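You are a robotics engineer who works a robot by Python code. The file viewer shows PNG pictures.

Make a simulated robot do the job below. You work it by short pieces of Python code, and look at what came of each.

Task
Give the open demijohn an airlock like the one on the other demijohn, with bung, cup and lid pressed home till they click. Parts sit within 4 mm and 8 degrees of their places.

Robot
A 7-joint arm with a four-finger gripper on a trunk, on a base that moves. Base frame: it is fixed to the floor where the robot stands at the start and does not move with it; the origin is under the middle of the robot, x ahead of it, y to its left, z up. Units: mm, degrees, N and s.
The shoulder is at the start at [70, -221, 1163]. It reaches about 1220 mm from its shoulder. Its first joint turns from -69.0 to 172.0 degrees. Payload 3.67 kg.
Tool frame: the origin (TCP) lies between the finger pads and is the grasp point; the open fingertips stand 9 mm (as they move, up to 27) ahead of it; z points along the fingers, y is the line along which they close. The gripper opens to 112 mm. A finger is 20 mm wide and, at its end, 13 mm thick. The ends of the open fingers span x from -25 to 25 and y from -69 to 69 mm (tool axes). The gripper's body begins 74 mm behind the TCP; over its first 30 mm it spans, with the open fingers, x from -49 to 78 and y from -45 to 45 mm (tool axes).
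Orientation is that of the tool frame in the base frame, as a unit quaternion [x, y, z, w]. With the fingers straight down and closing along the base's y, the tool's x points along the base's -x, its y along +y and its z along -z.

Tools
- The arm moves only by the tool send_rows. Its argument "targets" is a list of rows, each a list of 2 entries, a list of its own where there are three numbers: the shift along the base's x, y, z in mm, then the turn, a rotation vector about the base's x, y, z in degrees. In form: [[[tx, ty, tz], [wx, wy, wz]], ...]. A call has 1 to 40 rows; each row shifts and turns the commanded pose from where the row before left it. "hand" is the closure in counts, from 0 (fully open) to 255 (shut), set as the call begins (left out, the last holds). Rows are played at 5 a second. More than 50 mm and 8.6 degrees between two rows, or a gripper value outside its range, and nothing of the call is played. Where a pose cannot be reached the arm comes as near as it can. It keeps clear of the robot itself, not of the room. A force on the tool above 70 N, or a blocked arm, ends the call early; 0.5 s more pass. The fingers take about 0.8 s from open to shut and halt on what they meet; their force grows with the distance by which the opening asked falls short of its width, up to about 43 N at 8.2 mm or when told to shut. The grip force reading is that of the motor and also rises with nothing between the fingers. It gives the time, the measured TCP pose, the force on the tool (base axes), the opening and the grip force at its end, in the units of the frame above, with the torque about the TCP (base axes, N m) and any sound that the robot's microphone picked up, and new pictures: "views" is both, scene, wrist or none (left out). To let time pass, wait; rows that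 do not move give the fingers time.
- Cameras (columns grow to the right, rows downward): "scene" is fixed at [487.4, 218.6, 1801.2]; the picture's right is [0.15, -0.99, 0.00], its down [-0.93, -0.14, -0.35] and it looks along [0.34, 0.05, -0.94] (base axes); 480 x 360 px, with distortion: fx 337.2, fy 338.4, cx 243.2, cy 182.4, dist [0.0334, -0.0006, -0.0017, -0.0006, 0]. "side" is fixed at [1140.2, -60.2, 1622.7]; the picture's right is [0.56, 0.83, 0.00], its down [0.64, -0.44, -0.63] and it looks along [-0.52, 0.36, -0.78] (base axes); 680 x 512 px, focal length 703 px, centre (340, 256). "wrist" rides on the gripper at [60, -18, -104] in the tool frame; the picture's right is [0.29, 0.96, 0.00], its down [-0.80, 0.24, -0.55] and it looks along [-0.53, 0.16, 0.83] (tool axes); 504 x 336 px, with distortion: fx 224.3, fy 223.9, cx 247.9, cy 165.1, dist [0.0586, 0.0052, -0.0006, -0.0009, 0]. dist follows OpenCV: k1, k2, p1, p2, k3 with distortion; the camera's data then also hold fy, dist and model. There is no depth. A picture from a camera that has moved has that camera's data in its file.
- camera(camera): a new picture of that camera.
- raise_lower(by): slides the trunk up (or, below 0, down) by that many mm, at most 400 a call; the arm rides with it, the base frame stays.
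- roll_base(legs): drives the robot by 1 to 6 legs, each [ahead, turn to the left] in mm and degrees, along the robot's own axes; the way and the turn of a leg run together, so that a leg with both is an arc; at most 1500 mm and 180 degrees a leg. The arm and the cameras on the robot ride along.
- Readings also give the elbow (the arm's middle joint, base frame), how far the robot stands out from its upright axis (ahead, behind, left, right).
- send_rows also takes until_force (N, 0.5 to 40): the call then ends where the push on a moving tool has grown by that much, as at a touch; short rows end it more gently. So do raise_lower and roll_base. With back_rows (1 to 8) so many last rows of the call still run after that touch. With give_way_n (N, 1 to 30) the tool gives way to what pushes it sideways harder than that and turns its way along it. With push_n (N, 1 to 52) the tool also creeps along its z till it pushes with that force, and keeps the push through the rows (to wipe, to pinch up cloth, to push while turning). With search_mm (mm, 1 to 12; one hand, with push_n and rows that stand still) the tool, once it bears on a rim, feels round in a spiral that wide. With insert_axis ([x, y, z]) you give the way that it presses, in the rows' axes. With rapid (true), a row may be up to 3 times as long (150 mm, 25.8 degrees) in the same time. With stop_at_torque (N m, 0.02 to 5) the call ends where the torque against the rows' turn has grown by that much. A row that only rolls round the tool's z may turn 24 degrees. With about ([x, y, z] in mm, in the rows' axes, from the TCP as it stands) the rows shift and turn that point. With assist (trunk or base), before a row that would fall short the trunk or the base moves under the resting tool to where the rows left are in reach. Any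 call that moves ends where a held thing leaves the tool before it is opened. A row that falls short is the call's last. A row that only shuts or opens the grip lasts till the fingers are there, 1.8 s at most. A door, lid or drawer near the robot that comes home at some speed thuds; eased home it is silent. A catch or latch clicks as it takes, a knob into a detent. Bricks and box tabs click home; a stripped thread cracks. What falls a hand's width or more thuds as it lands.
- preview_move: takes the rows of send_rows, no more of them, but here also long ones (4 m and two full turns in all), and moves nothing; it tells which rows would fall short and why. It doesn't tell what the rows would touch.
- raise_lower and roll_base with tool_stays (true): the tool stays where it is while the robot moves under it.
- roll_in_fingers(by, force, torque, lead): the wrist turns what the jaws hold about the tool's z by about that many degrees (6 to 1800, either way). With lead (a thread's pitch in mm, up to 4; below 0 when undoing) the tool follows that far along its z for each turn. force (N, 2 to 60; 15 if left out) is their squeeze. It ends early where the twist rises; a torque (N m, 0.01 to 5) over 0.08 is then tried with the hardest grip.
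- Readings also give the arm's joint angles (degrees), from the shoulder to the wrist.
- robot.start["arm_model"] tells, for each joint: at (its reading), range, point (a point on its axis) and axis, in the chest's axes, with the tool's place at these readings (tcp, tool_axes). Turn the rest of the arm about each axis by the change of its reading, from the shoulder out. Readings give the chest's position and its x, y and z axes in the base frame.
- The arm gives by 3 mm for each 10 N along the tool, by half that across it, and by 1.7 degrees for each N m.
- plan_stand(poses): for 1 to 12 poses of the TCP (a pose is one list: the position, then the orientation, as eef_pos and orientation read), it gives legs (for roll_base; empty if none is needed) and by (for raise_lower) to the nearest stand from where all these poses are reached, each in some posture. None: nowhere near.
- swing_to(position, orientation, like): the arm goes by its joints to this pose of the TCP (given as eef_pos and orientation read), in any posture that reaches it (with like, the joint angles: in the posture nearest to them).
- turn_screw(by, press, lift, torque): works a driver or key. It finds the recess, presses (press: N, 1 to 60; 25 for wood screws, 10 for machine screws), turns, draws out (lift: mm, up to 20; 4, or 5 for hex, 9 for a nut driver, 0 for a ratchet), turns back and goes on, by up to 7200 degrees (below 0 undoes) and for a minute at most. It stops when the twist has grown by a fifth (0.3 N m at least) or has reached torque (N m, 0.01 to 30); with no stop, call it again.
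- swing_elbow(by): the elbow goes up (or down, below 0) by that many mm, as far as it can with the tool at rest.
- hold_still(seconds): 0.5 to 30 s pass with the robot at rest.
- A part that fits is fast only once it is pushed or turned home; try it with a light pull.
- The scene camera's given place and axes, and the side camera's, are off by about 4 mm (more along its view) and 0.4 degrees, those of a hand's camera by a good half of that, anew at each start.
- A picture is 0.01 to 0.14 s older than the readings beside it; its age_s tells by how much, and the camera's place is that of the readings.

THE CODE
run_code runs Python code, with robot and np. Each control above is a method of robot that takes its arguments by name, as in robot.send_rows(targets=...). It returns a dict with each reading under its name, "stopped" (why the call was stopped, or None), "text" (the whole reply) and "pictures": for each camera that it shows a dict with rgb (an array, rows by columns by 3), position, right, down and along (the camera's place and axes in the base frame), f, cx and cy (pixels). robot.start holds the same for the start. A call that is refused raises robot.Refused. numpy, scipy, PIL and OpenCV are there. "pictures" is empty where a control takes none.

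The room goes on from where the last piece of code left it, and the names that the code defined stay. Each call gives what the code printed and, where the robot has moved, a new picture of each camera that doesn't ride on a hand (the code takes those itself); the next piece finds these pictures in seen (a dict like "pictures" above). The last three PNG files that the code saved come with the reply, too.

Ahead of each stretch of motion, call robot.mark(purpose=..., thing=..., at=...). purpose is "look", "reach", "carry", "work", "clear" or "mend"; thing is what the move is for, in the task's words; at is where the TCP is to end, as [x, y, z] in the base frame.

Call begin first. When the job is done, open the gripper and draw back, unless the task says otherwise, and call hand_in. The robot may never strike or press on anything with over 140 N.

Request:
begin()

```text
The code runs in /workdir/runs/start0.
time: 0.0
eef_pos: [590.2, 110.5, 1180.6]
orientation: [-0.001, 1.0, 0.0, 0.0]
ft_force: [-1.0, 0.5, 0.5]
wrist_torque: [0.03, -0.01, 0.02]
finger_gap: 112.3
gripper_force: 0.1
joint angles: [160.6, -4.6, 36.1, 105.8, -9.4, -56.1, 40.9]
elbow: [270.3, -159.5, 1640.4]
trunk travel left (down, up): [-611.0, 229.0]
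robot x, y, heading: [1.6, 1.7, -0.1]
stands out: [659.0, 280.0, 300.0, 300.0]
chest position: [0.1, -0.1, 1162.6]
chest axes: [[1.0, 0.0, -0.0001], [0.0, 1.0, 0.0001], [0.0001, -0.0001, 1.0]]
at 0 s; pictures: scene, side
```

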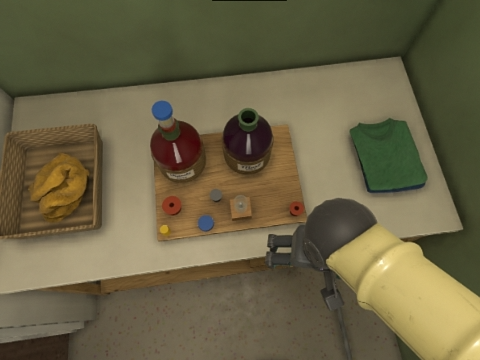

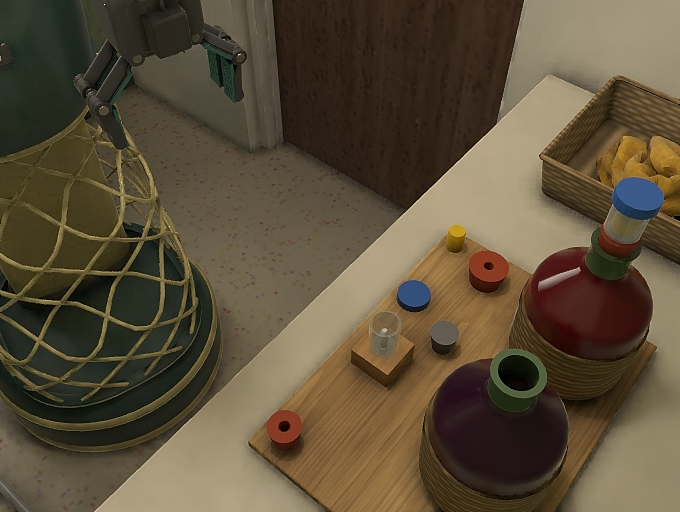

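```python
from PIL import Image
import cv2
s=robot.start
print({k:(v if k not in('pictures',) else list(v)) for k,v in s.items()})
def save(p,name,box=None,sc=1):
    im=Image.fromarray(p['rgb'] if isinstance(p,dict) else p)
    if box: im=im.crop(box)
    im=im.resize((int(im.width*sc),int(im.height*sc)),Image.BICUBIC)
    im.save(name)
P=s['pictures']
for k in P: print(k,{a:b for a,b in P[k].items() if a!='rgb'})
save(P['side'],'a.png',(240,160,680,512),3)
save(P['scene'],'b.png',(135,85,325,255),6)
w=robot.camera(camera='wrist')
print(w['text']); print({a:b for a,b in w['pictures']['wrist'].items() if a!='rgb'})
save(w['pictures']['wrist'],'c.png',None,2)
```

```text
{'stopped': None, 'text': 'time: 0.0\neef_pos: [590.2, 110.5, 1180.6]\norientation: [-0.001, 1.0, 0.0, 0.0]\nft_force: [-1.0, 0.5, 0.5]\nwrist_torque: [0.03, -0.01, 0.02]\nfinger_gap: 112.3\ngripper_force: 0.1\njoint angles: [160.6, -4.6, 36.1, 105.8, -9.4, -56.1, 40.9]\nelbow: [270.3, -159.5, 1640.4]\ntrunk travel left (down, up): [-611.0, 229.0]\nrobot x, y, heading: [1.6, 1.7, -0.1]\nstands out: [659.0, 280.0, 300.0, 300.0]\nchest position: [0.1, -0.1, 1162.6]\nchest axes: [[1.0, 0.0, -0.0001], [0.0, 1.0, 0.0001], [0.0001, -0.0001, 1.0]]', 'time': 0.0, 'eef_pos': [590.2, 110.5, 1180.6], 'orientation': [-0.001, 1.0, 0.0, 0.0], 'ft_force': [-1.0, 0.5, 0.5], 'wrist_torque': [0.03, -0.01, 0.02], 'finger_gap': 112.3, 'gripper_force': 0.1, 'joint angles': [160.6, -4.6, 36.1, 105.8, -9.4, -56.1, 40.9], 'elbow': [270.3, -159.5, 1640.4], 'trunk travel left (down, up)': [-611.0, 229.0], 'robot x, y, heading': [1.6, 1.7, -0.1], 'stands out': [659.0, 280.0, 300.0, 300.0], 'chest position': [0.1, -0.1, 1162.6], 'chest axes': [[1.0, 0.0, -0.0001], [0.0, 1.0, 0.0001], [0.0001, -0.0001, 1.0]], 'pictures': ['scene', 'wrist',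 'side'], 'arm_model': {'at': [160.56, -4.58, 36.12, 105.85, -9.39, -56.08, 40.91], 'range': [[-66.0, 170.0], [-23.0, 147.0], [-147.0, 147.0], [2.0, 144.0], [-164.0, 164.0], [-115.0, 115.0], [-172.0, 172.0]], 'point': [[69.8, -136.0, 0.1], [69.8, -221.3, 0.1], [121.6, -208.9, 146.8], [269.5, -158.3, 477.5], [385.0, -66.1, 421.7], [589.7, 111.2, 239.6], [589.7, 111.2, 184.6]], 'axis': [[0.0, -1.0, 0.0001], [0.9431, 0.0, -0.3326], [0.3316, 0.08, 0.94], [-0.5774, 0.8052, 0.1351], [0.6272, 0.5433, -0.558], [0.6549, -0.7557, 0.0002], [0.0002, -0.0002, -1.0]], 'slides': [False, False, False, False, False, False, False], 'tcp': [589.8, 111.2, 18.1], 'tool_axes': [[-1.0, 0.0, -0.0002], [0.0, 1.0, -0.0002], [0.0002, -0.0002, -1.0]]}}
scene {'position': array([ 487.4,  218.6, 1801.2]), 'right': array([ 0.1461, -0.9893,  0.    ]), 'down': array([-0.9278, -0.137 , -0.347 ]), 'along': array([ 0.3432,  0.0507, -0.9379]), 'f': 337.2, 'cx': 243.2, 'cy': 182.4, 'fy': 338.4, 'dist': array([ 0.0334, -0.0006, -0.0017, -0.0006,  0.    ]), 'model': 'radial', 'age_s': 0.089}
wrist {'position': array([ 529. ,   92.8, 1285.2]), 'right': array([-0.2891,  0.9573, -0.0012]), 'down': array([0.7972, 0.2414, 0.5535]), 'along': array([ 0.5301,  0.159 , -0.8328]), 'f': 224.3, 'cx': 247.9, 'cy': 165.1, 'fy': 223.9, 'dist': array([ 0.0586,  0.0052, -0.0006, -0.0009,  0.    ]), 'model': 'radial', 'age_s': 0.039}
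side {'position': array([1140.2,  -60.2, 1622.7]), 'right': array([0.5646, 0.8254, 0.    ]), 'down': array([ 0.6413, -0.4387, -0.6295]), 'along': array([-0.5196,  0.3554, -0.777 ]), 'f': 703.4, 'cx': 340.0, 'cy': 256.0, 'age_s': 0.106}
taken
{'position': array([ 529. ,   92.8, 1285.2]), 'right': array([-0.2891,  0.9573, -0.0012]), 'down': array([0.7972, 0.2414, 0.5535]), 'along': array([ 0.5301,  0.159 , -0.8328]), 'f': 224.3, 'cx': 247.9, 'cy': 165.1, 'fy': 223.9, 'dist': array([ 0.0586,  0.0052, -0.0006, -0.0009,  0.    ]), 'model': 'radial', 'age_s': 0.039}
at 0 s; pictures: a.png, b.png, c.png
```

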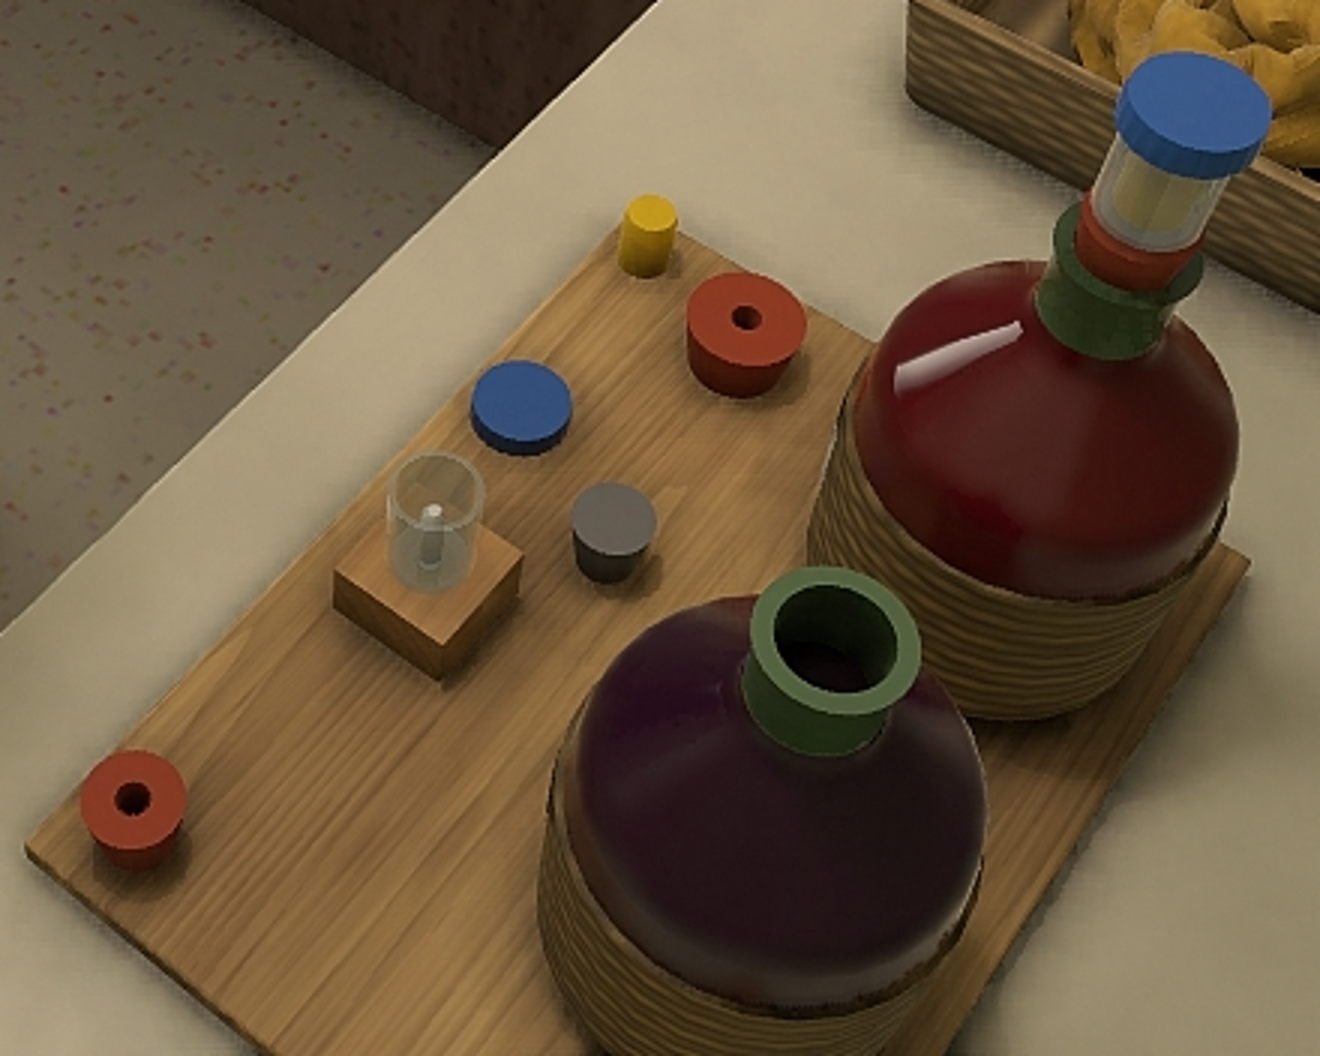

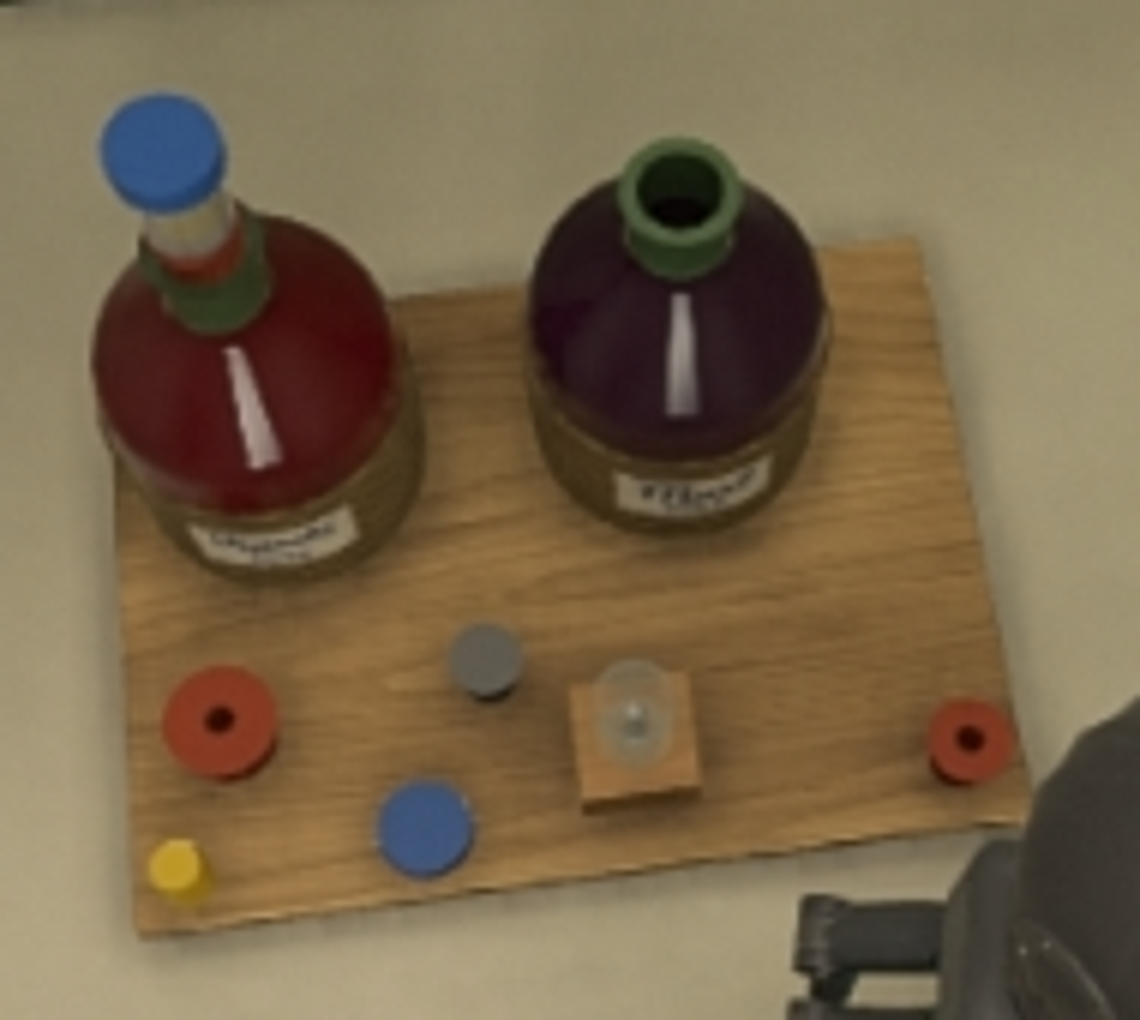

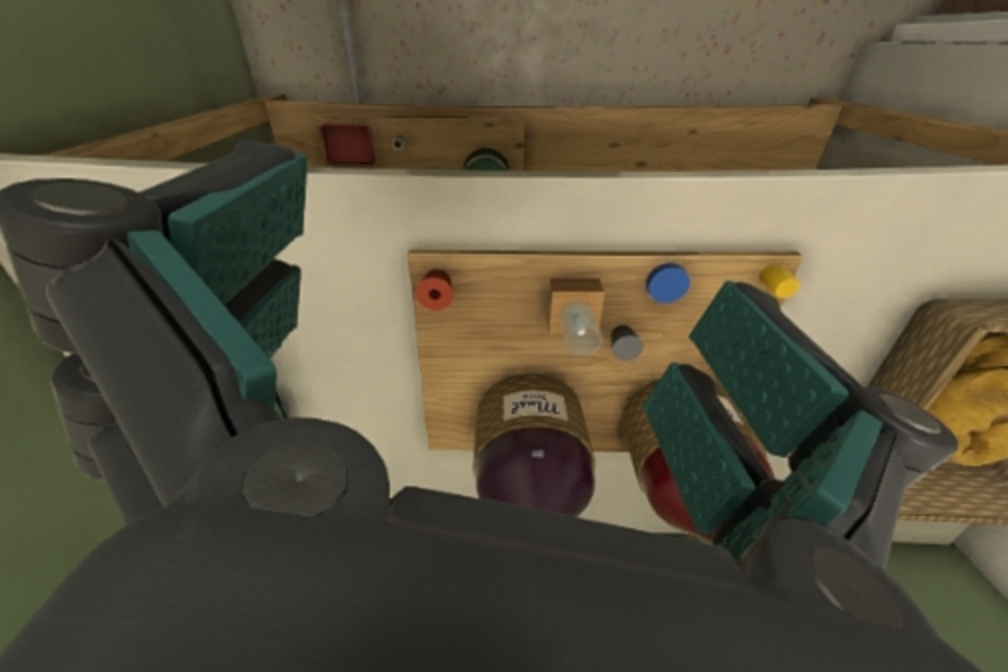

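```python
def avg(cam,n=8):
    ps=[robot.camera(camera=cam)['pictures'][cam] for _ in range(n)]
    p=dict(ps[-1]); p['rgb']=np.mean([q['rgb'].astype(float) for q in ps],0).round().astype(np.uint8)
    return p
def K(p): return np.array([[p['f'],0,p['cx']],[0,p.get('fy',p['f']),p['cy']],[0,0,1.]])
def Rm(p): return np.array([p['right'],p['down'],p['along']],float)
def D(p): return np.array(p.get('dist',np.zeros(5)),float)
def ray(p,uv):
    n=cv2.undistortPoints(np.array([[uv]],float),K(p),D(p))[0,0]
    d=Rm(p).T@np.array([n[0],n[1],1.]); return np.array(p['position'],float),d/np.linalg.norm(d)
def proj(p,X):
    X=np.atleast_2d(np.array(X,float)); c=(X-p['position'])@Rm(p).T
    return cv2.projectPoints(c,np.zeros(3),np.zeros(3),K(p),D(p))[0][:,0]
def onz(p,uv,z):
    o,d=ray(p,uv); return o+d*(z-o[2])/d[2]
def tri(obs):
    A=np.zeros((3,3));b=np.zeros(3)
    for p,uv in obs:
        o,d=ray(p,uv);M=np.eye(3)-np.outer(d,d);A+=M;b+=M@o
    X=np.linalg.solve(A,b)
    return X,[np.round(proj(p,X)[0]-uv,1) for p,uv in obs]
S0=avg('side');C0=avg('scene');W0=avg('wrist')
save(S0,'a.png',(570,165,680,295),9)
save(S0,'b.png',(340,210,520,400),6)
save(W0,'c.png',(195,115,410,200),6)
```

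```text
at 0 s; pictures: a.png, b.png, c.png
```

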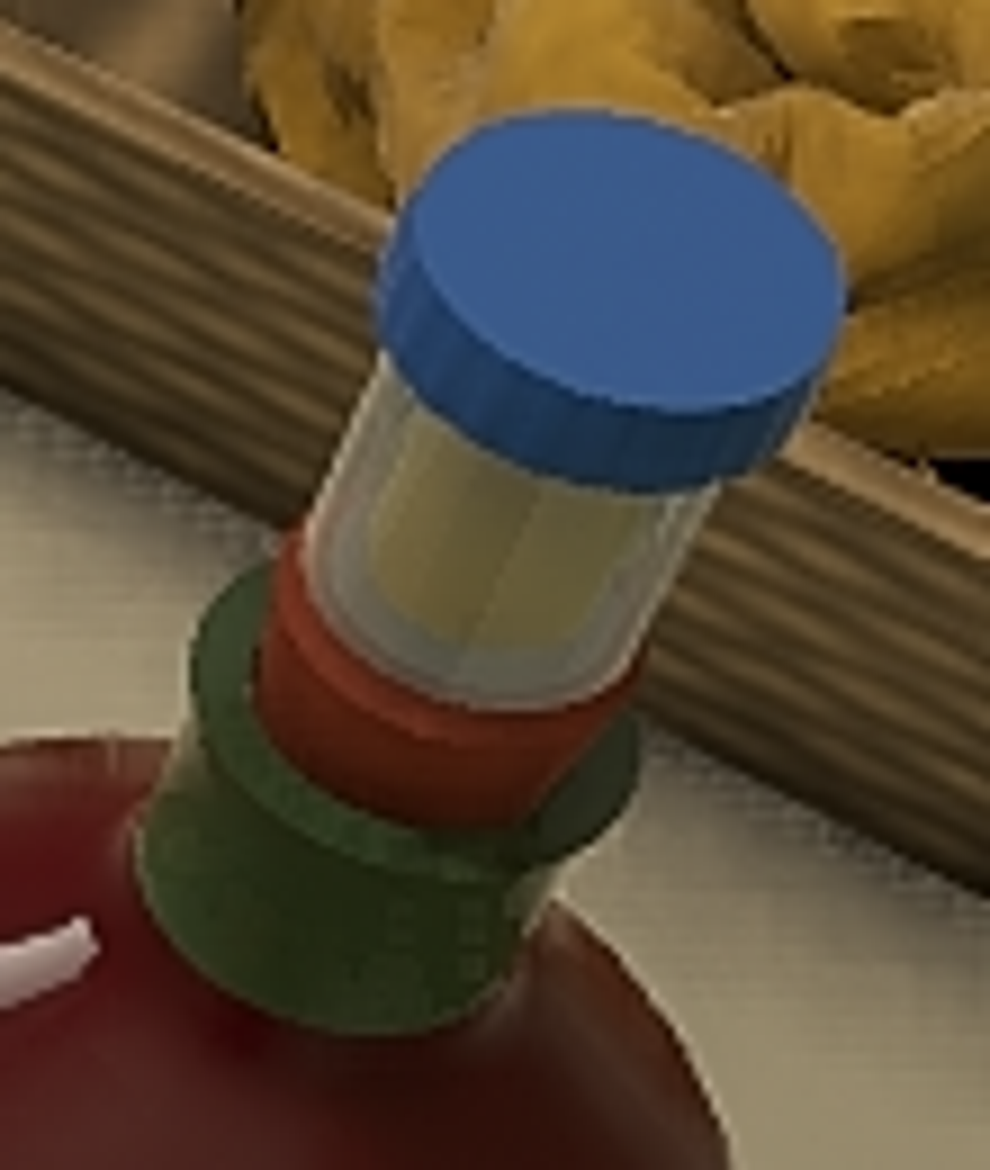

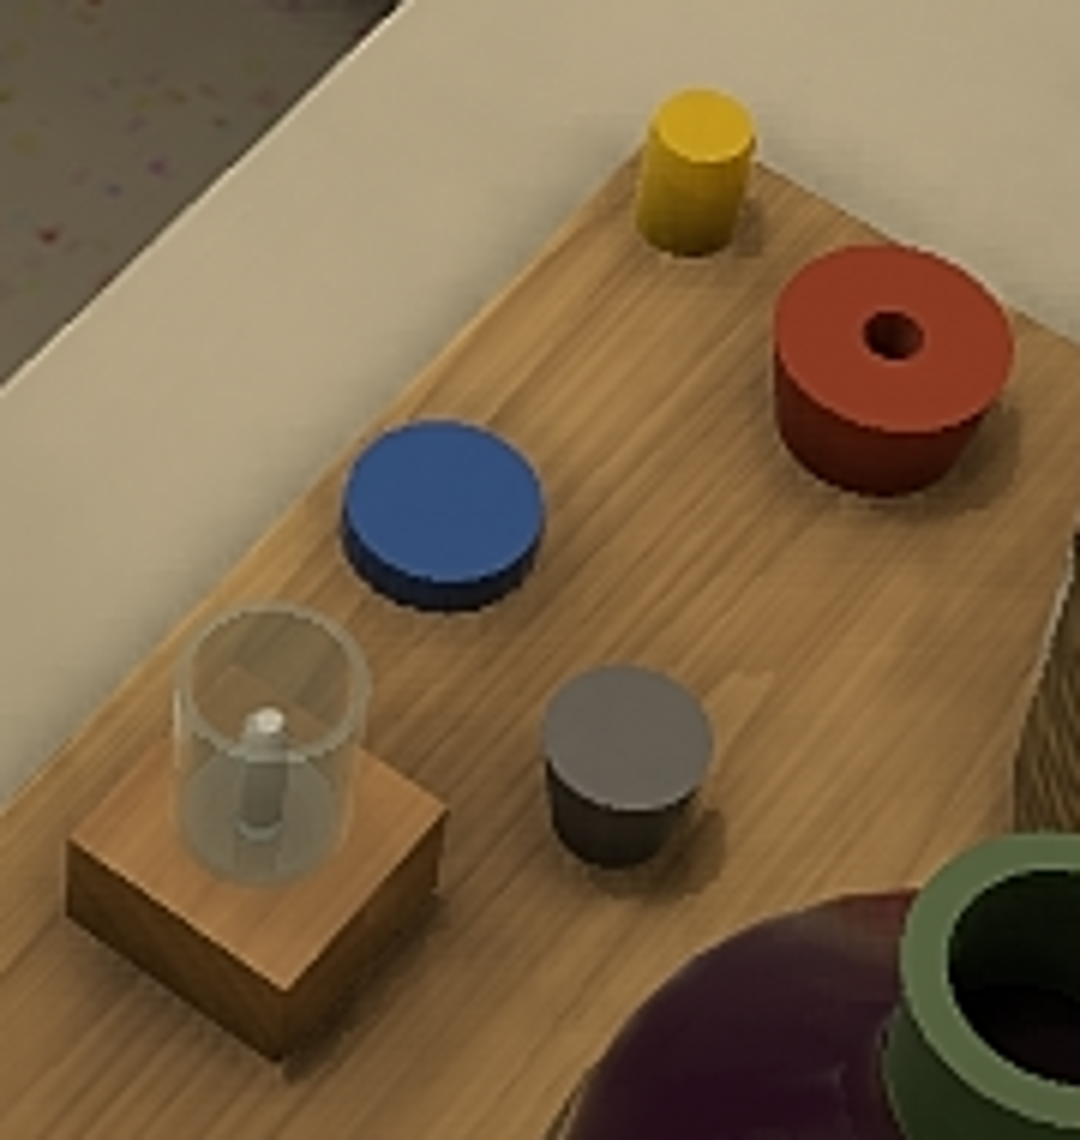

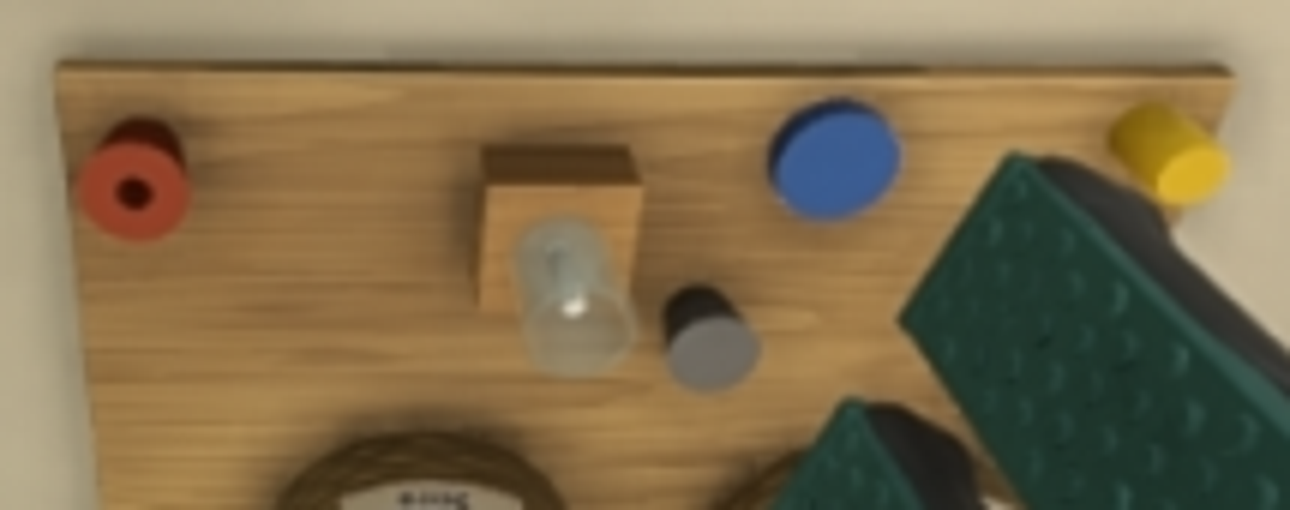

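```python
sb=lambda U,V:(340+U/6,210+V/6)
sa=lambda U,V:(240+U/3,160+V/3)
sr=lambda U,V:(570+U/9,165+V/9)
cb=lambda U,V:(135+U/6,85+V/6)
wb=lambda U,V:(195+U/6,115+V/6)
obs={
'bungS':[(S0,sa(133,798)),(C0,cb(970,739)),(W0,wb(134,192))],
'bungL':[(S0,sb(893,336)),(C0,cb(220,720))],
'grey':[(S0,sb(628,737)),(C0,cb(486,660)),(W0,wb(713,354))],
'lid':[(S0,sb(444,501)),(C0,cb(424,828)),(W0,wb(838,166))],
'bell':[(S0,sb(704,125)),(C0,cb(175,865)),(W0,wb(1192,176))],
'pipe':[(S0,sb(267,722)),(C0,cb(633,712)),(W0,wb(574,305))],
'cuptop':[(S0,sb(273,681)),(C0,cb(632,700)),(W0,wb(582,332))],
'neck':[(S0,sa(835,640)),(C0,cb(679,192))],
'reflid':[(S0,sr(628,260)),(C0,cb(161,146))],
'board1':[(S0,sa(24,846)),(C0,cb(1033,818)),(W0,wb(55,70))],
'blk1':[(S0,sb(68,838)),(C0,cb(702,787)),(W0,wb(485,184))],
'blk2':[(S0,sb(286,990)),(C0,cb(690,672)),(W0,wb(479,310))],
'blk3':[(S0,sb(447,808)),(C0,cb(570,686))],
}
for k,o in obs.items():
    X,r=tri(o);print(k,X.round(1),r, tri(o[:2])[0].round(1))
save(S0,'a.png',(475,335,565,425),11)
save(S0,'b.png',(245,395,325,465),11)
save(C0,'c.png',(140,90,280,150),9)
```

```text
bungS [789.3  98.6 827.1] [array([ 0.7, -0.8]), array([ 0.9, -0.9]), array([ 0.7, -1.1])] [787.5  99.4 821.3]
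bungL [742.1 473.8 822.2] [array([ 0.3, -0.1]), array([0.1, 0.1])] [742.1 473.8 822.2]
grey [795.3 346.2 826.3] [array([ 0.3, -0.8]), array([ 0.5, -1. ]), array([ 0.5, -1.2])] [793.5 347.9 820.6]
lid [709.8 364.2 804.4] [array([ 0.7, -0.6]), array([ 0.6, -0.9]), array([ 0.5, -1.2])] [707.7 365.7 799.5]
bell [668.2 477.  828.7] [array([ 0.8, -0.6]), array([ 0.6, -0.7]), array([ 0.5, -1.1])] [666.3 478.5 824.9]
pipe [766.6 265.4 866. ] [array([ 0.8, -0.7]), array([ 0.8, -0.8]), array([ 0.6, -1.1])] [764.9 266.8 861.2]
cuptop [767.3 265.8 882.5] [array([ 1.1, -0.9]), array([ 0.8, -0.7]), array([ 0.5, -1.2])] [765.6 267.1 877.8]
neck [ 956.6  274.6 1021.8] [array([-0.1, -0. ]), array([-0.,  0.])] [ 956.6  274.6 1021.8]
reflid [ 898.3  476.2 1103. ] [array([-0.7,  0.3]), array([-0.2, -0.2])] [ 898.3  476.2 1103. ]
board1 [765.2  57.7 789.1] [array([ 1., -1.]), array([ 1.1, -1.2]), array([ 0.9, -1.6])] [762.6  58.2 781. ]
blk1 [746.4 227.8 826.1] [array([ 0.4, -0.5]), array([ 0.9, -1.1]), array([ 1. , -1.4])] [743.9 229.5 819.9]
blk2 [803.3 244.2 826.7] [array([-0.1, -0.8]), array([ 0.1, -0.9]), array([-0., -1.])] [802.2 244.7 822.2]
blk3 [785.7 302.9 821.3] [array([ 0.3, -0.1]), array([0.1, 0.1])] [785.7 302.9 821.3]
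at 0 s; pictures: a.png, b.png, c.png
```

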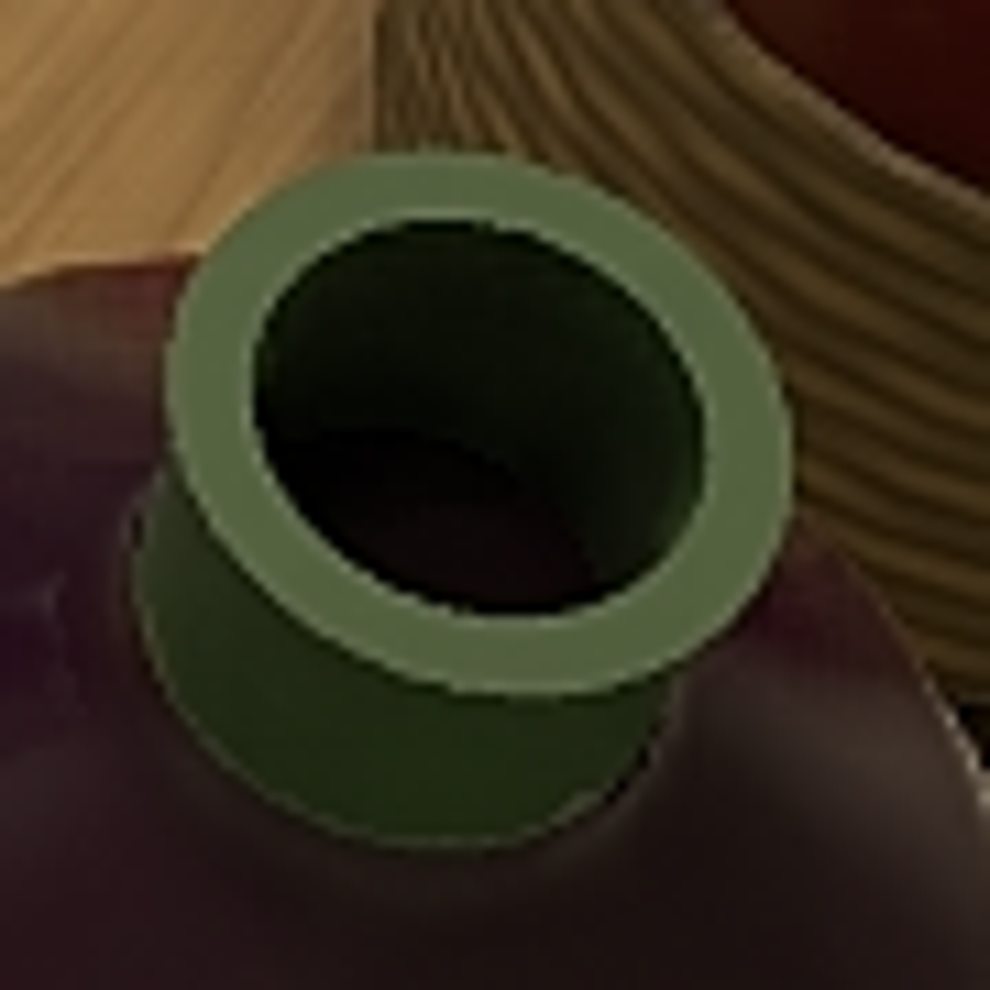

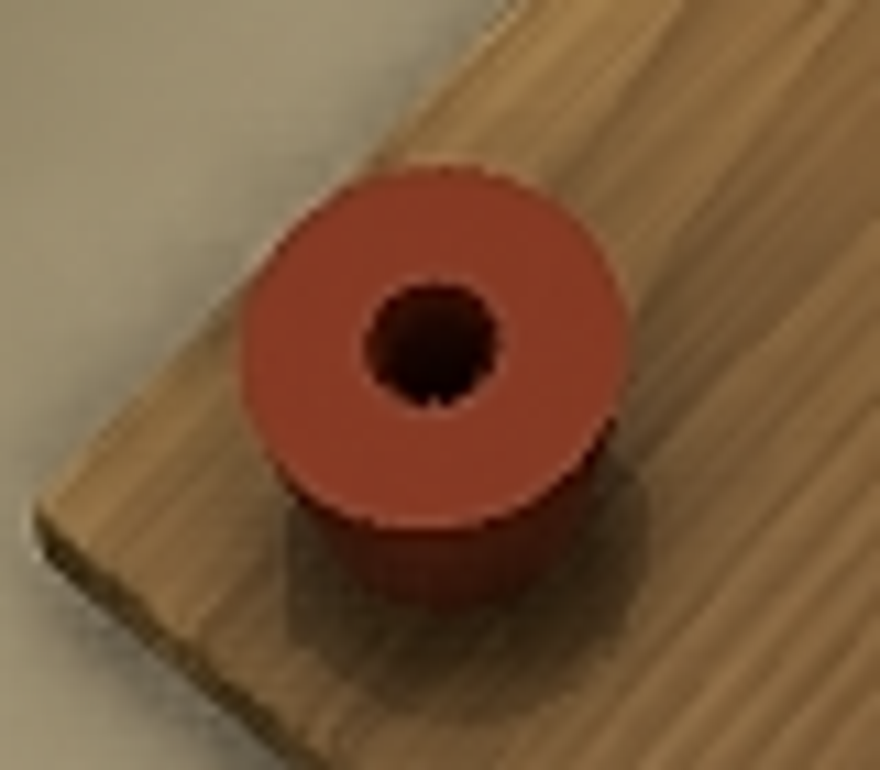

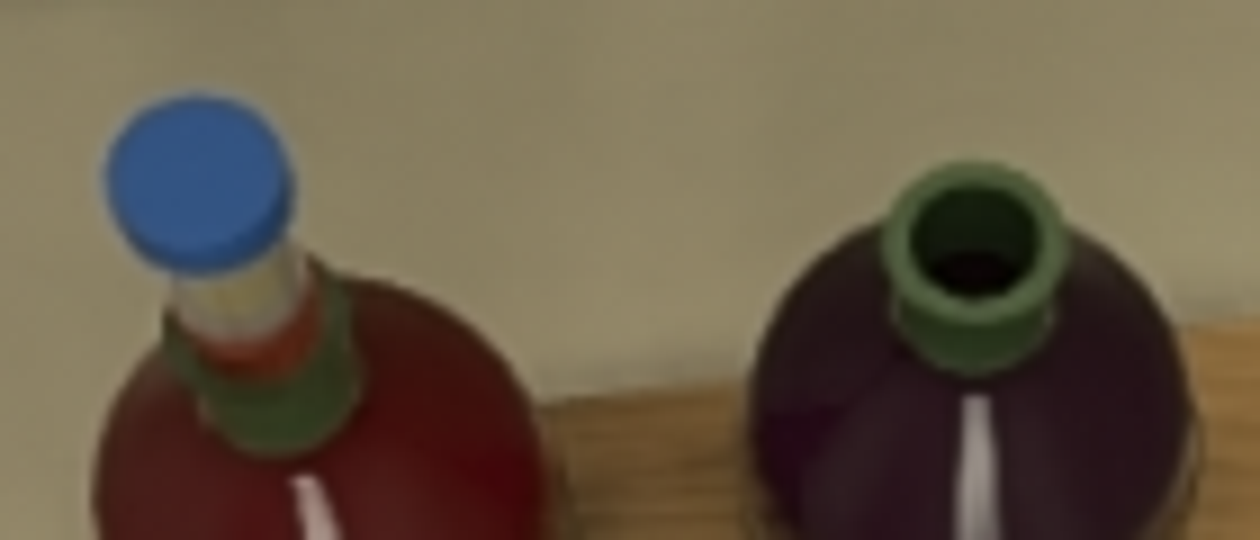

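```python
from scipy.ndimage import map_coordinates
from scipy.optimize import least_squares
def sample(p,uv):
    im=p['rgb'].astype(float)
    return np.stack([map_coordinates(im[...,c],[uv[:,1]-.5,uv[:,0]-.5],order=1,mode='nearest') for c in range(3)],1)
def circ(c,r,n=90,a=None):
    a=np.linspace(0,2*np.pi,n,endpoint=False) if a is None else a
    return np.stack([c[0]+r*np.cos(a),c[1]+r*np.sin(a),np.full(len(a),c[2])],1)
def fitc(p,c,r,w=2.5,angs=None,it=3):
    from scipy.ndimage import gaussian_filter1d as g
    c=np.array(c,float)
    angs=np.linspace(0,2*np.pi,72,endpoint=False) if angs is None else np.radians(angs)
    px=np.linalg.norm(c-p['position'])/p['f']
    for _ in range(it):
        pts=[]
        for a in angs:
            rr=np.linspace(r-w,r+w,61)
            X=np.stack([c[0]+rr*np.cos(a),c[1]+rr*np.sin(a),np.full(61,c[2])],1)
            v=sample(p,proj(p,X)); gr=np.linalg.norm(g(v,max(1,0.5*px/(2*w/60)),axis=0,order=1,mode='nearest'),axis=1)
            pts.append(X[np.argmax(gr)])
        pts=np.array(pts)
        f=least_squares(lambda q:np.hypot(pts[:,0]-q[0],pts[:,1]-q[1])-q[2],[c[0],c[1],r],loss='soft_l1',f_scale=.2)
        c[:2]=f.x[:2];r=f.x[2]
    return c,r,np.median(np.abs(f.fun))
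def overlay(p,name,box,sc,curves):
    im=Image.fromarray(p['rgb']).crop(box); im=np.array(im.resize((im.width*sc,im.height*sc),Image.BICUBIC))
    for X in curves:
        uv=(proj(p,X)-box[:2])*sc
        for u in uv: cv2.circle(im,(int(round(u[0])),int(round(u[1]))),1,(0,255,255),-1)
    Image.fromarray(im).save(name)
for k,z,r in [('bungS',825,22),('bungL',825,28),('grey',825,18),('lid',803,23),('bell',828,12),('cuptop',881,20),('neck',1024,19.5),('neck',1024,27),('reflid',1105,23)]:
    for p,uv in obs[k]:
        c=onz(p,uv,z); c,rr,e=fitc(p,c,r); print(k,c.round(1),round(2*rr,1),round(e,2),proj(p,c).round(2))
```

```text
bungS [789.2  97.6 825. ] 43.3 0.17 [[284.31 426.36]]
bungS [786.9  99.9 825. ] 43.5 0.25 [[296.91 208.19]]
bungS [794.5  97.7 825. ] 43.3 0.16 [[217.28 147.19]]
bungL [743.5 471.4 825. ] 57.3 0.25 [[488.84 266.08]]
bungL [741.8 473.7 825. ] 56.7 0.21 [[171.64 204.98]]
grey [795.3 345.6 825. ] 38.4 0.16 [[444.58 332.77]]
grey [793.  347.7 825. ] 37.2 0.17 [[215.93 194.75]]
grey [800.1 347.9 825. ] 38.2 0.18 [[313.95 174.19]]
lid [709.3 363.6 803. ] 47.4 0.17 [[414.07 293.38]]
lid [707.7 366.  803. ] 46.0 0.15 [[205.56 222.84]]
lid [714.  365.7 803. ] 47.3 0.1 [[334.67 142.8 ]]
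bell [668.2 475.6 828. ] 23.9 0.16 [[457.41 230.98]]
bell [666.1 478.5 828. ] 24.3 0.39 [[164.09 229.18]]
bell [671.3 478.3 828. ] 24.0 0.13 [[393.58 144.42]]
cuptop [768.5 264.3 881. ] 38.0 0.54 [[386.11 324.47]]
cuptop [766.2 266.8 881. ] 39.7 0.39 [[240.76 201.43]]
cuptop [771.6 266.2 881. ] 42.6 0.38 [[291.84 170.33]]
neck [ 956.9  274.  1024. ] 39.4 0.09 [[518.49 372.74]]
neck [ 955.9  274.1 1024. ] 38.3 0.18 [[248.33 116.82]]
neck [ 957.   273.9 1024. ] 54.4 0.09 [[518.49 372.81]]
neck [ 955.7  274.  1024. ] 54.2 0.2 [[248.34 116.88]]
reflid [ 899.2  475.5 1105. ] 47.3 0.18 [[639.92 193.57]]
reflid [ 896.8  475.4 1105. ] 47.1 0.25 [[161.6  109.22]]
at 0 s; pictures: none, as the robot has not moved
```

```python
def cz(xy,z,d,n=60): return circ([xy[0],xy[1],z],d/2,n)
ref=(899.2,475.5)
overlay(S0,'a.png',(570,165,680,295),9,[cz(ref,1105,47.3),cz(ref,1092,47.3),cz(ref,1024,54.4),cz(ref,1043,43.3),cz(ref,1045,40)])
bz=791
overlay(S0,'b.png',(340,210,520,400),7,[cz((709.3,363.6),803,47.3),cz((709.3,363.6),bz,47.3),cz((668.2,475.6),828,24),cz((668.2,475.6),bz,26),cz((767.7,264.8),881,41),cz((767.7,264.8),825,41),cz((795.3,345.6),bz,28),cz((743.5,471.4),bz,47)])
overlay(S0,'c.png',(245,395,325,465),11,[cz((789.2,97.6),825,43.3),cz((789.2,97.6),bz,33)])
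```

```text
at 0 s; pictures: a.png, b.png, c.png
```

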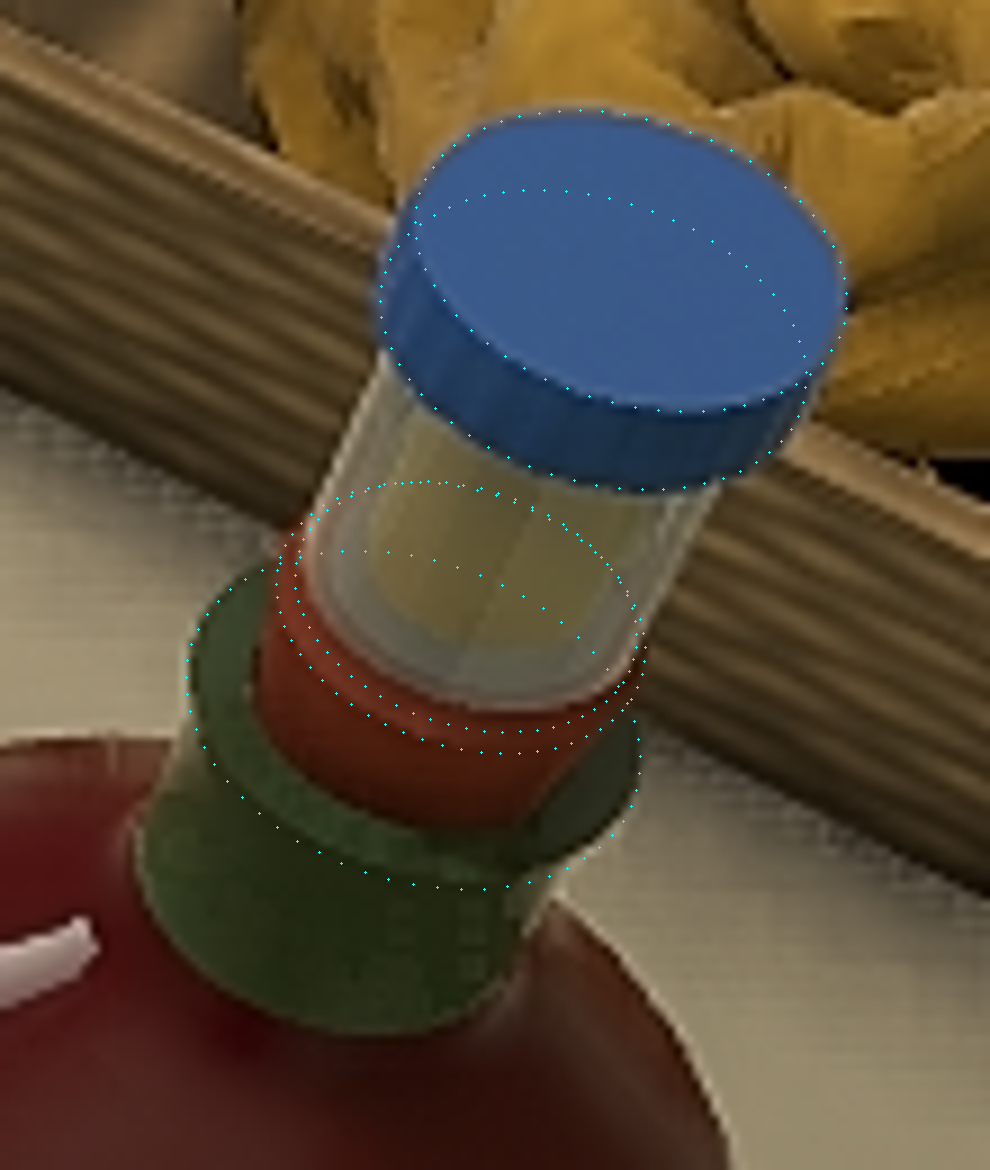

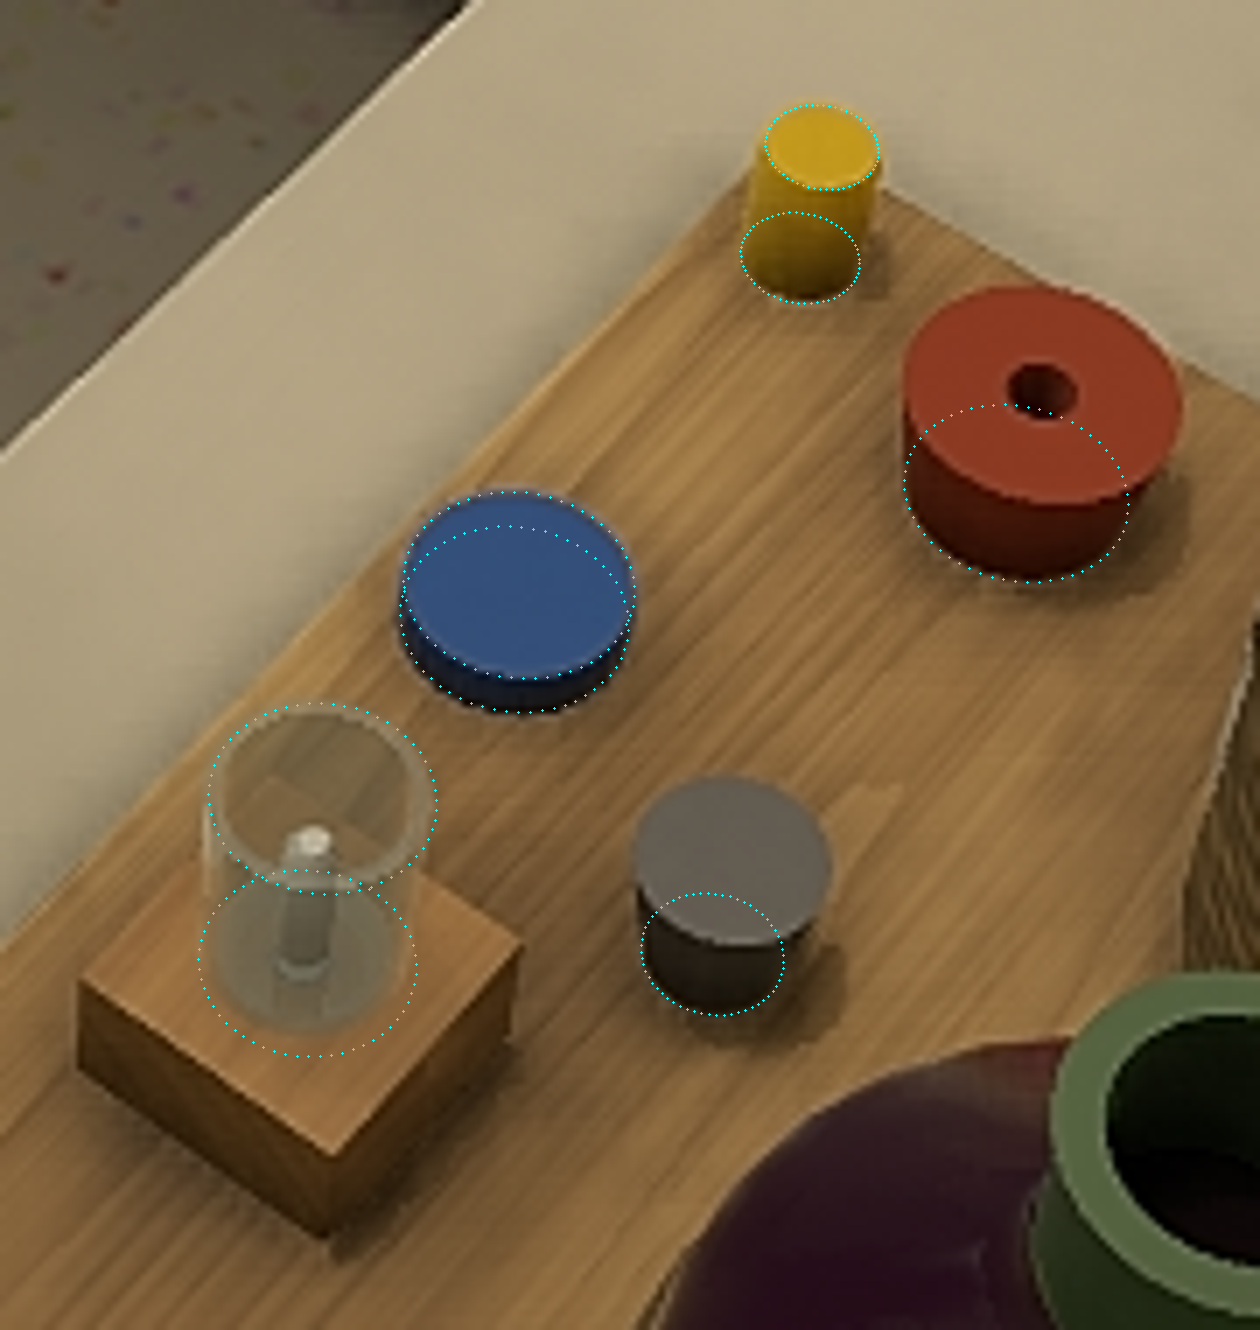

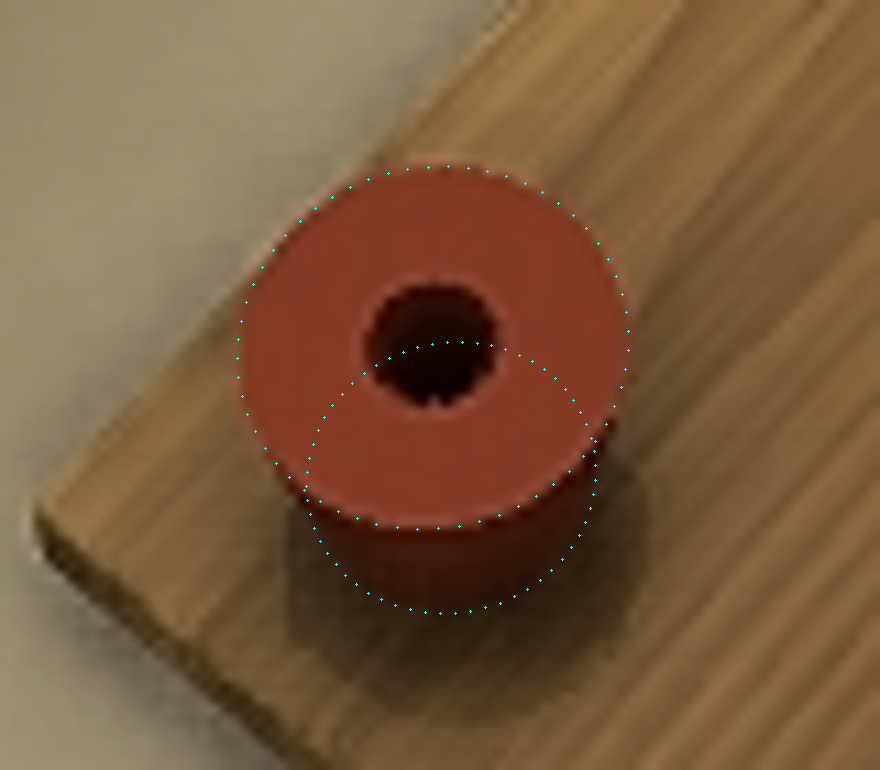

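```python
from scipy.spatial.transform import Rotation as Ro
R0=Ro.from_quat([0,1,0,0])
def ori(yaw): return Ro.from_euler('z',yaw,degrees=True)*R0
last=robot.start
LOG=[]
def rep(r,full=False):
    global last
    last=r; LOG.append({k:v for k,v in r.items() if k!='pictures'})
    skip=('joint angles','elbow','trunk','robot x','stands','chest')
    print('\n'.join(l for l in r['text'].split('\n') if full or not l.startswith(skip)))
    print('stopped:',r['stopped'],' rot vs down:',(Ro.from_quat(r['orientation'])*R0.inv()).as_euler('zyx',degrees=True).round(2))
    return r
def rows_to(pts,Rt=None,vmax=40,wmax=7,nmin=3,tail=2):
    # Bezier path from the present pose through control points pts, eased at both ends
    from math import comb
    Pp=np.array([last['eef_pos']]+[list(q) for q in pts],float); n=len(Pp)-1
    t=np.linspace(0,1,400)
    B=sum(comb(n,i)*(t**i*(1-t)**(n-i))[:,None]*Pp[i] for i in range(n+1))
    L=np.r_[0,np.cumsum(np.linalg.norm(np.diff(B,axis=0),axis=1))]
    rv=np.zeros(3) if Rt is None else (Rt*Ro.from_quat(last['orientation']).inv()).as_rotvec(degrees=True)
    N=int(max(nmin,np.ceil(1.5*L[-1]/vmax),np.ceil(1.5*np.linalg.norm(rv)/wmax)))
    u=np.linspace(0,1,N+1); e=3*u**2-2*u**3
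    X=np.stack([np.interp(e*L[-1],L,B[:,k]) for k in range(3)],1)
    rows=[[(X[i+1]-X[i]).tolist(),(rv*(e[i+1]-e[i])).tolist()] for i in range(N)]
    return rows+[[[0,0,0],[0,0,0]]]*tail,X
Z=[[0,0,0],[0,0,0]]
rows,X=rows_to([(790,98,1020),(790,98,880)],ori(-40))
print(X.round())
print(robot.preview_move(targets=rows+[[[0,0,-45],[0,0,0]],[[0,0,270],[0,0,0]],[[167,176,0],[0,0,0]],[[0,0,-55],[0,0,0]],[[0,0,130],[0,0,0]],[[-289,202,-340],[0,0,30]],[[41,-112,-25],[0,0,-30]]])['text'])
```

```text
[[ 590.  110. 1181.]
 [ 594.  110. 1177.]
 [ 606.  110. 1168.]
 [ 624.  108. 1152.]
 [ 646.  107. 1132.]
 [ 671.  105. 1108.]
 [ 697.  104. 1081.]
 [ 722.  102. 1050.]
 [ 745.  101. 1018.]
 [ 764.  100.  984.]
 [ 777.   99.  952.]
 [ 785.   98.  924.]
 [ 789.   98.  901.]
 [ 790.   98.  885.]
 [ 790.   98.  880.]]
would fall short: row 19, 20, 21, 22 (row 19: joint 2 at its end (1 is at the shoulder); short by 36.0 mm and 0.0 degrees; another posture of the arm reaches the last pose; with assist the robot looks for a place from which the rows are in reach)
at 0 s; pictures: scene, side
```

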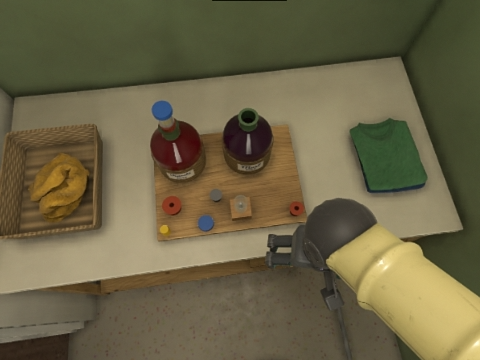

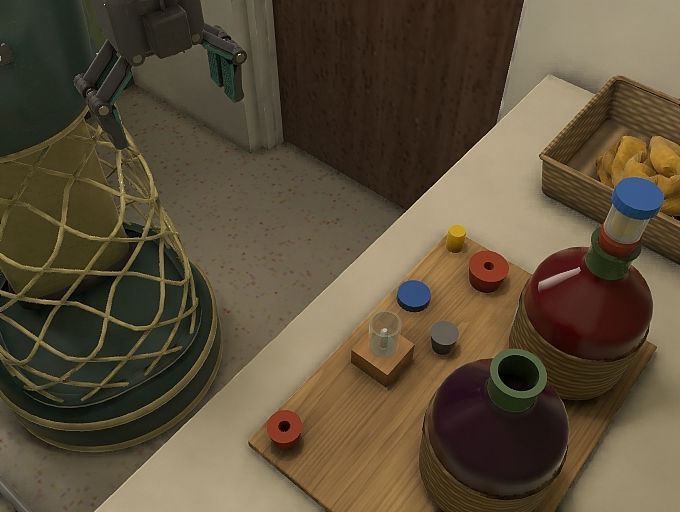

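```python
q=lambda y:ori(y).as_quat().tolist()
poses=[[790,98,835]+q(-40),[957,274,1050]+q(-40),[957,274,1190]+q(-40),[767,265,880]+q(-40),[668,476,835]+q(-10),[709,364,815]+q(-40)]
print(robot.plan_stand(poses=poses)['text'])
for uv in [(95,512),(320,294),(551,75)]: print(onz(S0,uv,780).round())
for uv in [(0,293),(265,256),(463,231),(402,57),(14,97)]: print(onz(C0,uv,780).round())
am=robot.start['arm_model']
def fk(qq):
    Rr=np.eye(3);t=np.zeros(3);pts=[]
    for i in range(7):
        p=np.array(am['point'][i]);a=np.array(am['axis'][i]);a=a/np.linalg.norm(a)
        pts.append(Rr@p+t)
        Ri=Ro.from_rotvec(a*np.radians(qq[i]-am['at'][i])).as_matrix()
        t=t+Rr@(p-Ri@p);Rr=Rr@Ri
    return Rr@np.array(am['tcp'])+t,Rr@np.array(am['tool_axes']).T,pts
def ik(pose,leg):
    th=np.radians(leg[1]);b=np.array([leg[0]*np.sin(th)/th,leg[0]*(1-np.cos(th))/th,1162.6]);Rb=Ro.from_euler('z',th)
    p=Rb.inv().apply(np.array(pose[:3])-b);Rt=Rb.inv()*Ro.from_quat(pose[3:])
    def f(x):
        a,Rr,_=fk(x);return np.r_[a-p,300*(Ro.from_matrix(Rr)*Rt.inv()).as_rotvec(),0.02*(x-am['at'])]
    s=least_squares(f,am['at'],bounds=np.array(am['range']).T);return s.x.round(),np.linalg.norm(s.fun[:6]).round(1)
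for leg in [(150,15),(170,22)]:
    print(leg)
    for p_ in poses: print(ik(p_,leg))
```

```text
legs: [[0.0, 45.0], [212.1, 0.0], [0.0, -30.0]]
by: 0.0
[ 736. -137.  780.]
[620. 260. 780.]
[434. 921. 780.]
[431. 906. 780.]
[640. 175. 780.]
[ 803. -408.  780.]
[1432. -234.  780.]
[1056. 1111.  780.]
(150, 15)
(array([135., -11.,   8., 116.,   6., -19.,  63.]), np.float64(0.0))
(array([136., -12.,  14.,  78.,  -2., -57.,  75.]), np.float64(0.0))
(array([142., -10.,  17.,  71.,  -3., -70.,  75.]), np.float64(0.0))
(array([139., -22.,  17., 105.,  10., -30.,  73.]), np.float64(0.0))
(array([124., -23.,  40.,  88., -34., -41.,  93.]), np.float64(0.0))
(array([130., -23.,  28.,  99., -16., -29., 104.]), np.float64(0.0))
(170, 22)
(array([137.,  -5.,   3., 123.,   6., -14.,  61.]), np.float64(0.0))
(array([140.,  -7.,   9.,  87.,  -1., -53.,  74.]), np.float64(0.0))
(array([147.,  -5.,  11.,  81.,  -2., -66.,  75.]), np.float64(0.0))
(array([140., -17.,  13., 113.,  12., -25.,  72.]), np.float64(0.0))
(array([130., -23.,  31.,  96., -20., -33.,  85.]), np.float64(0.0))
(array([134., -23.,  20., 106.,   0., -23.,  92.]), np.float64(0.0))
at 0 s; pictures: scene, side
```

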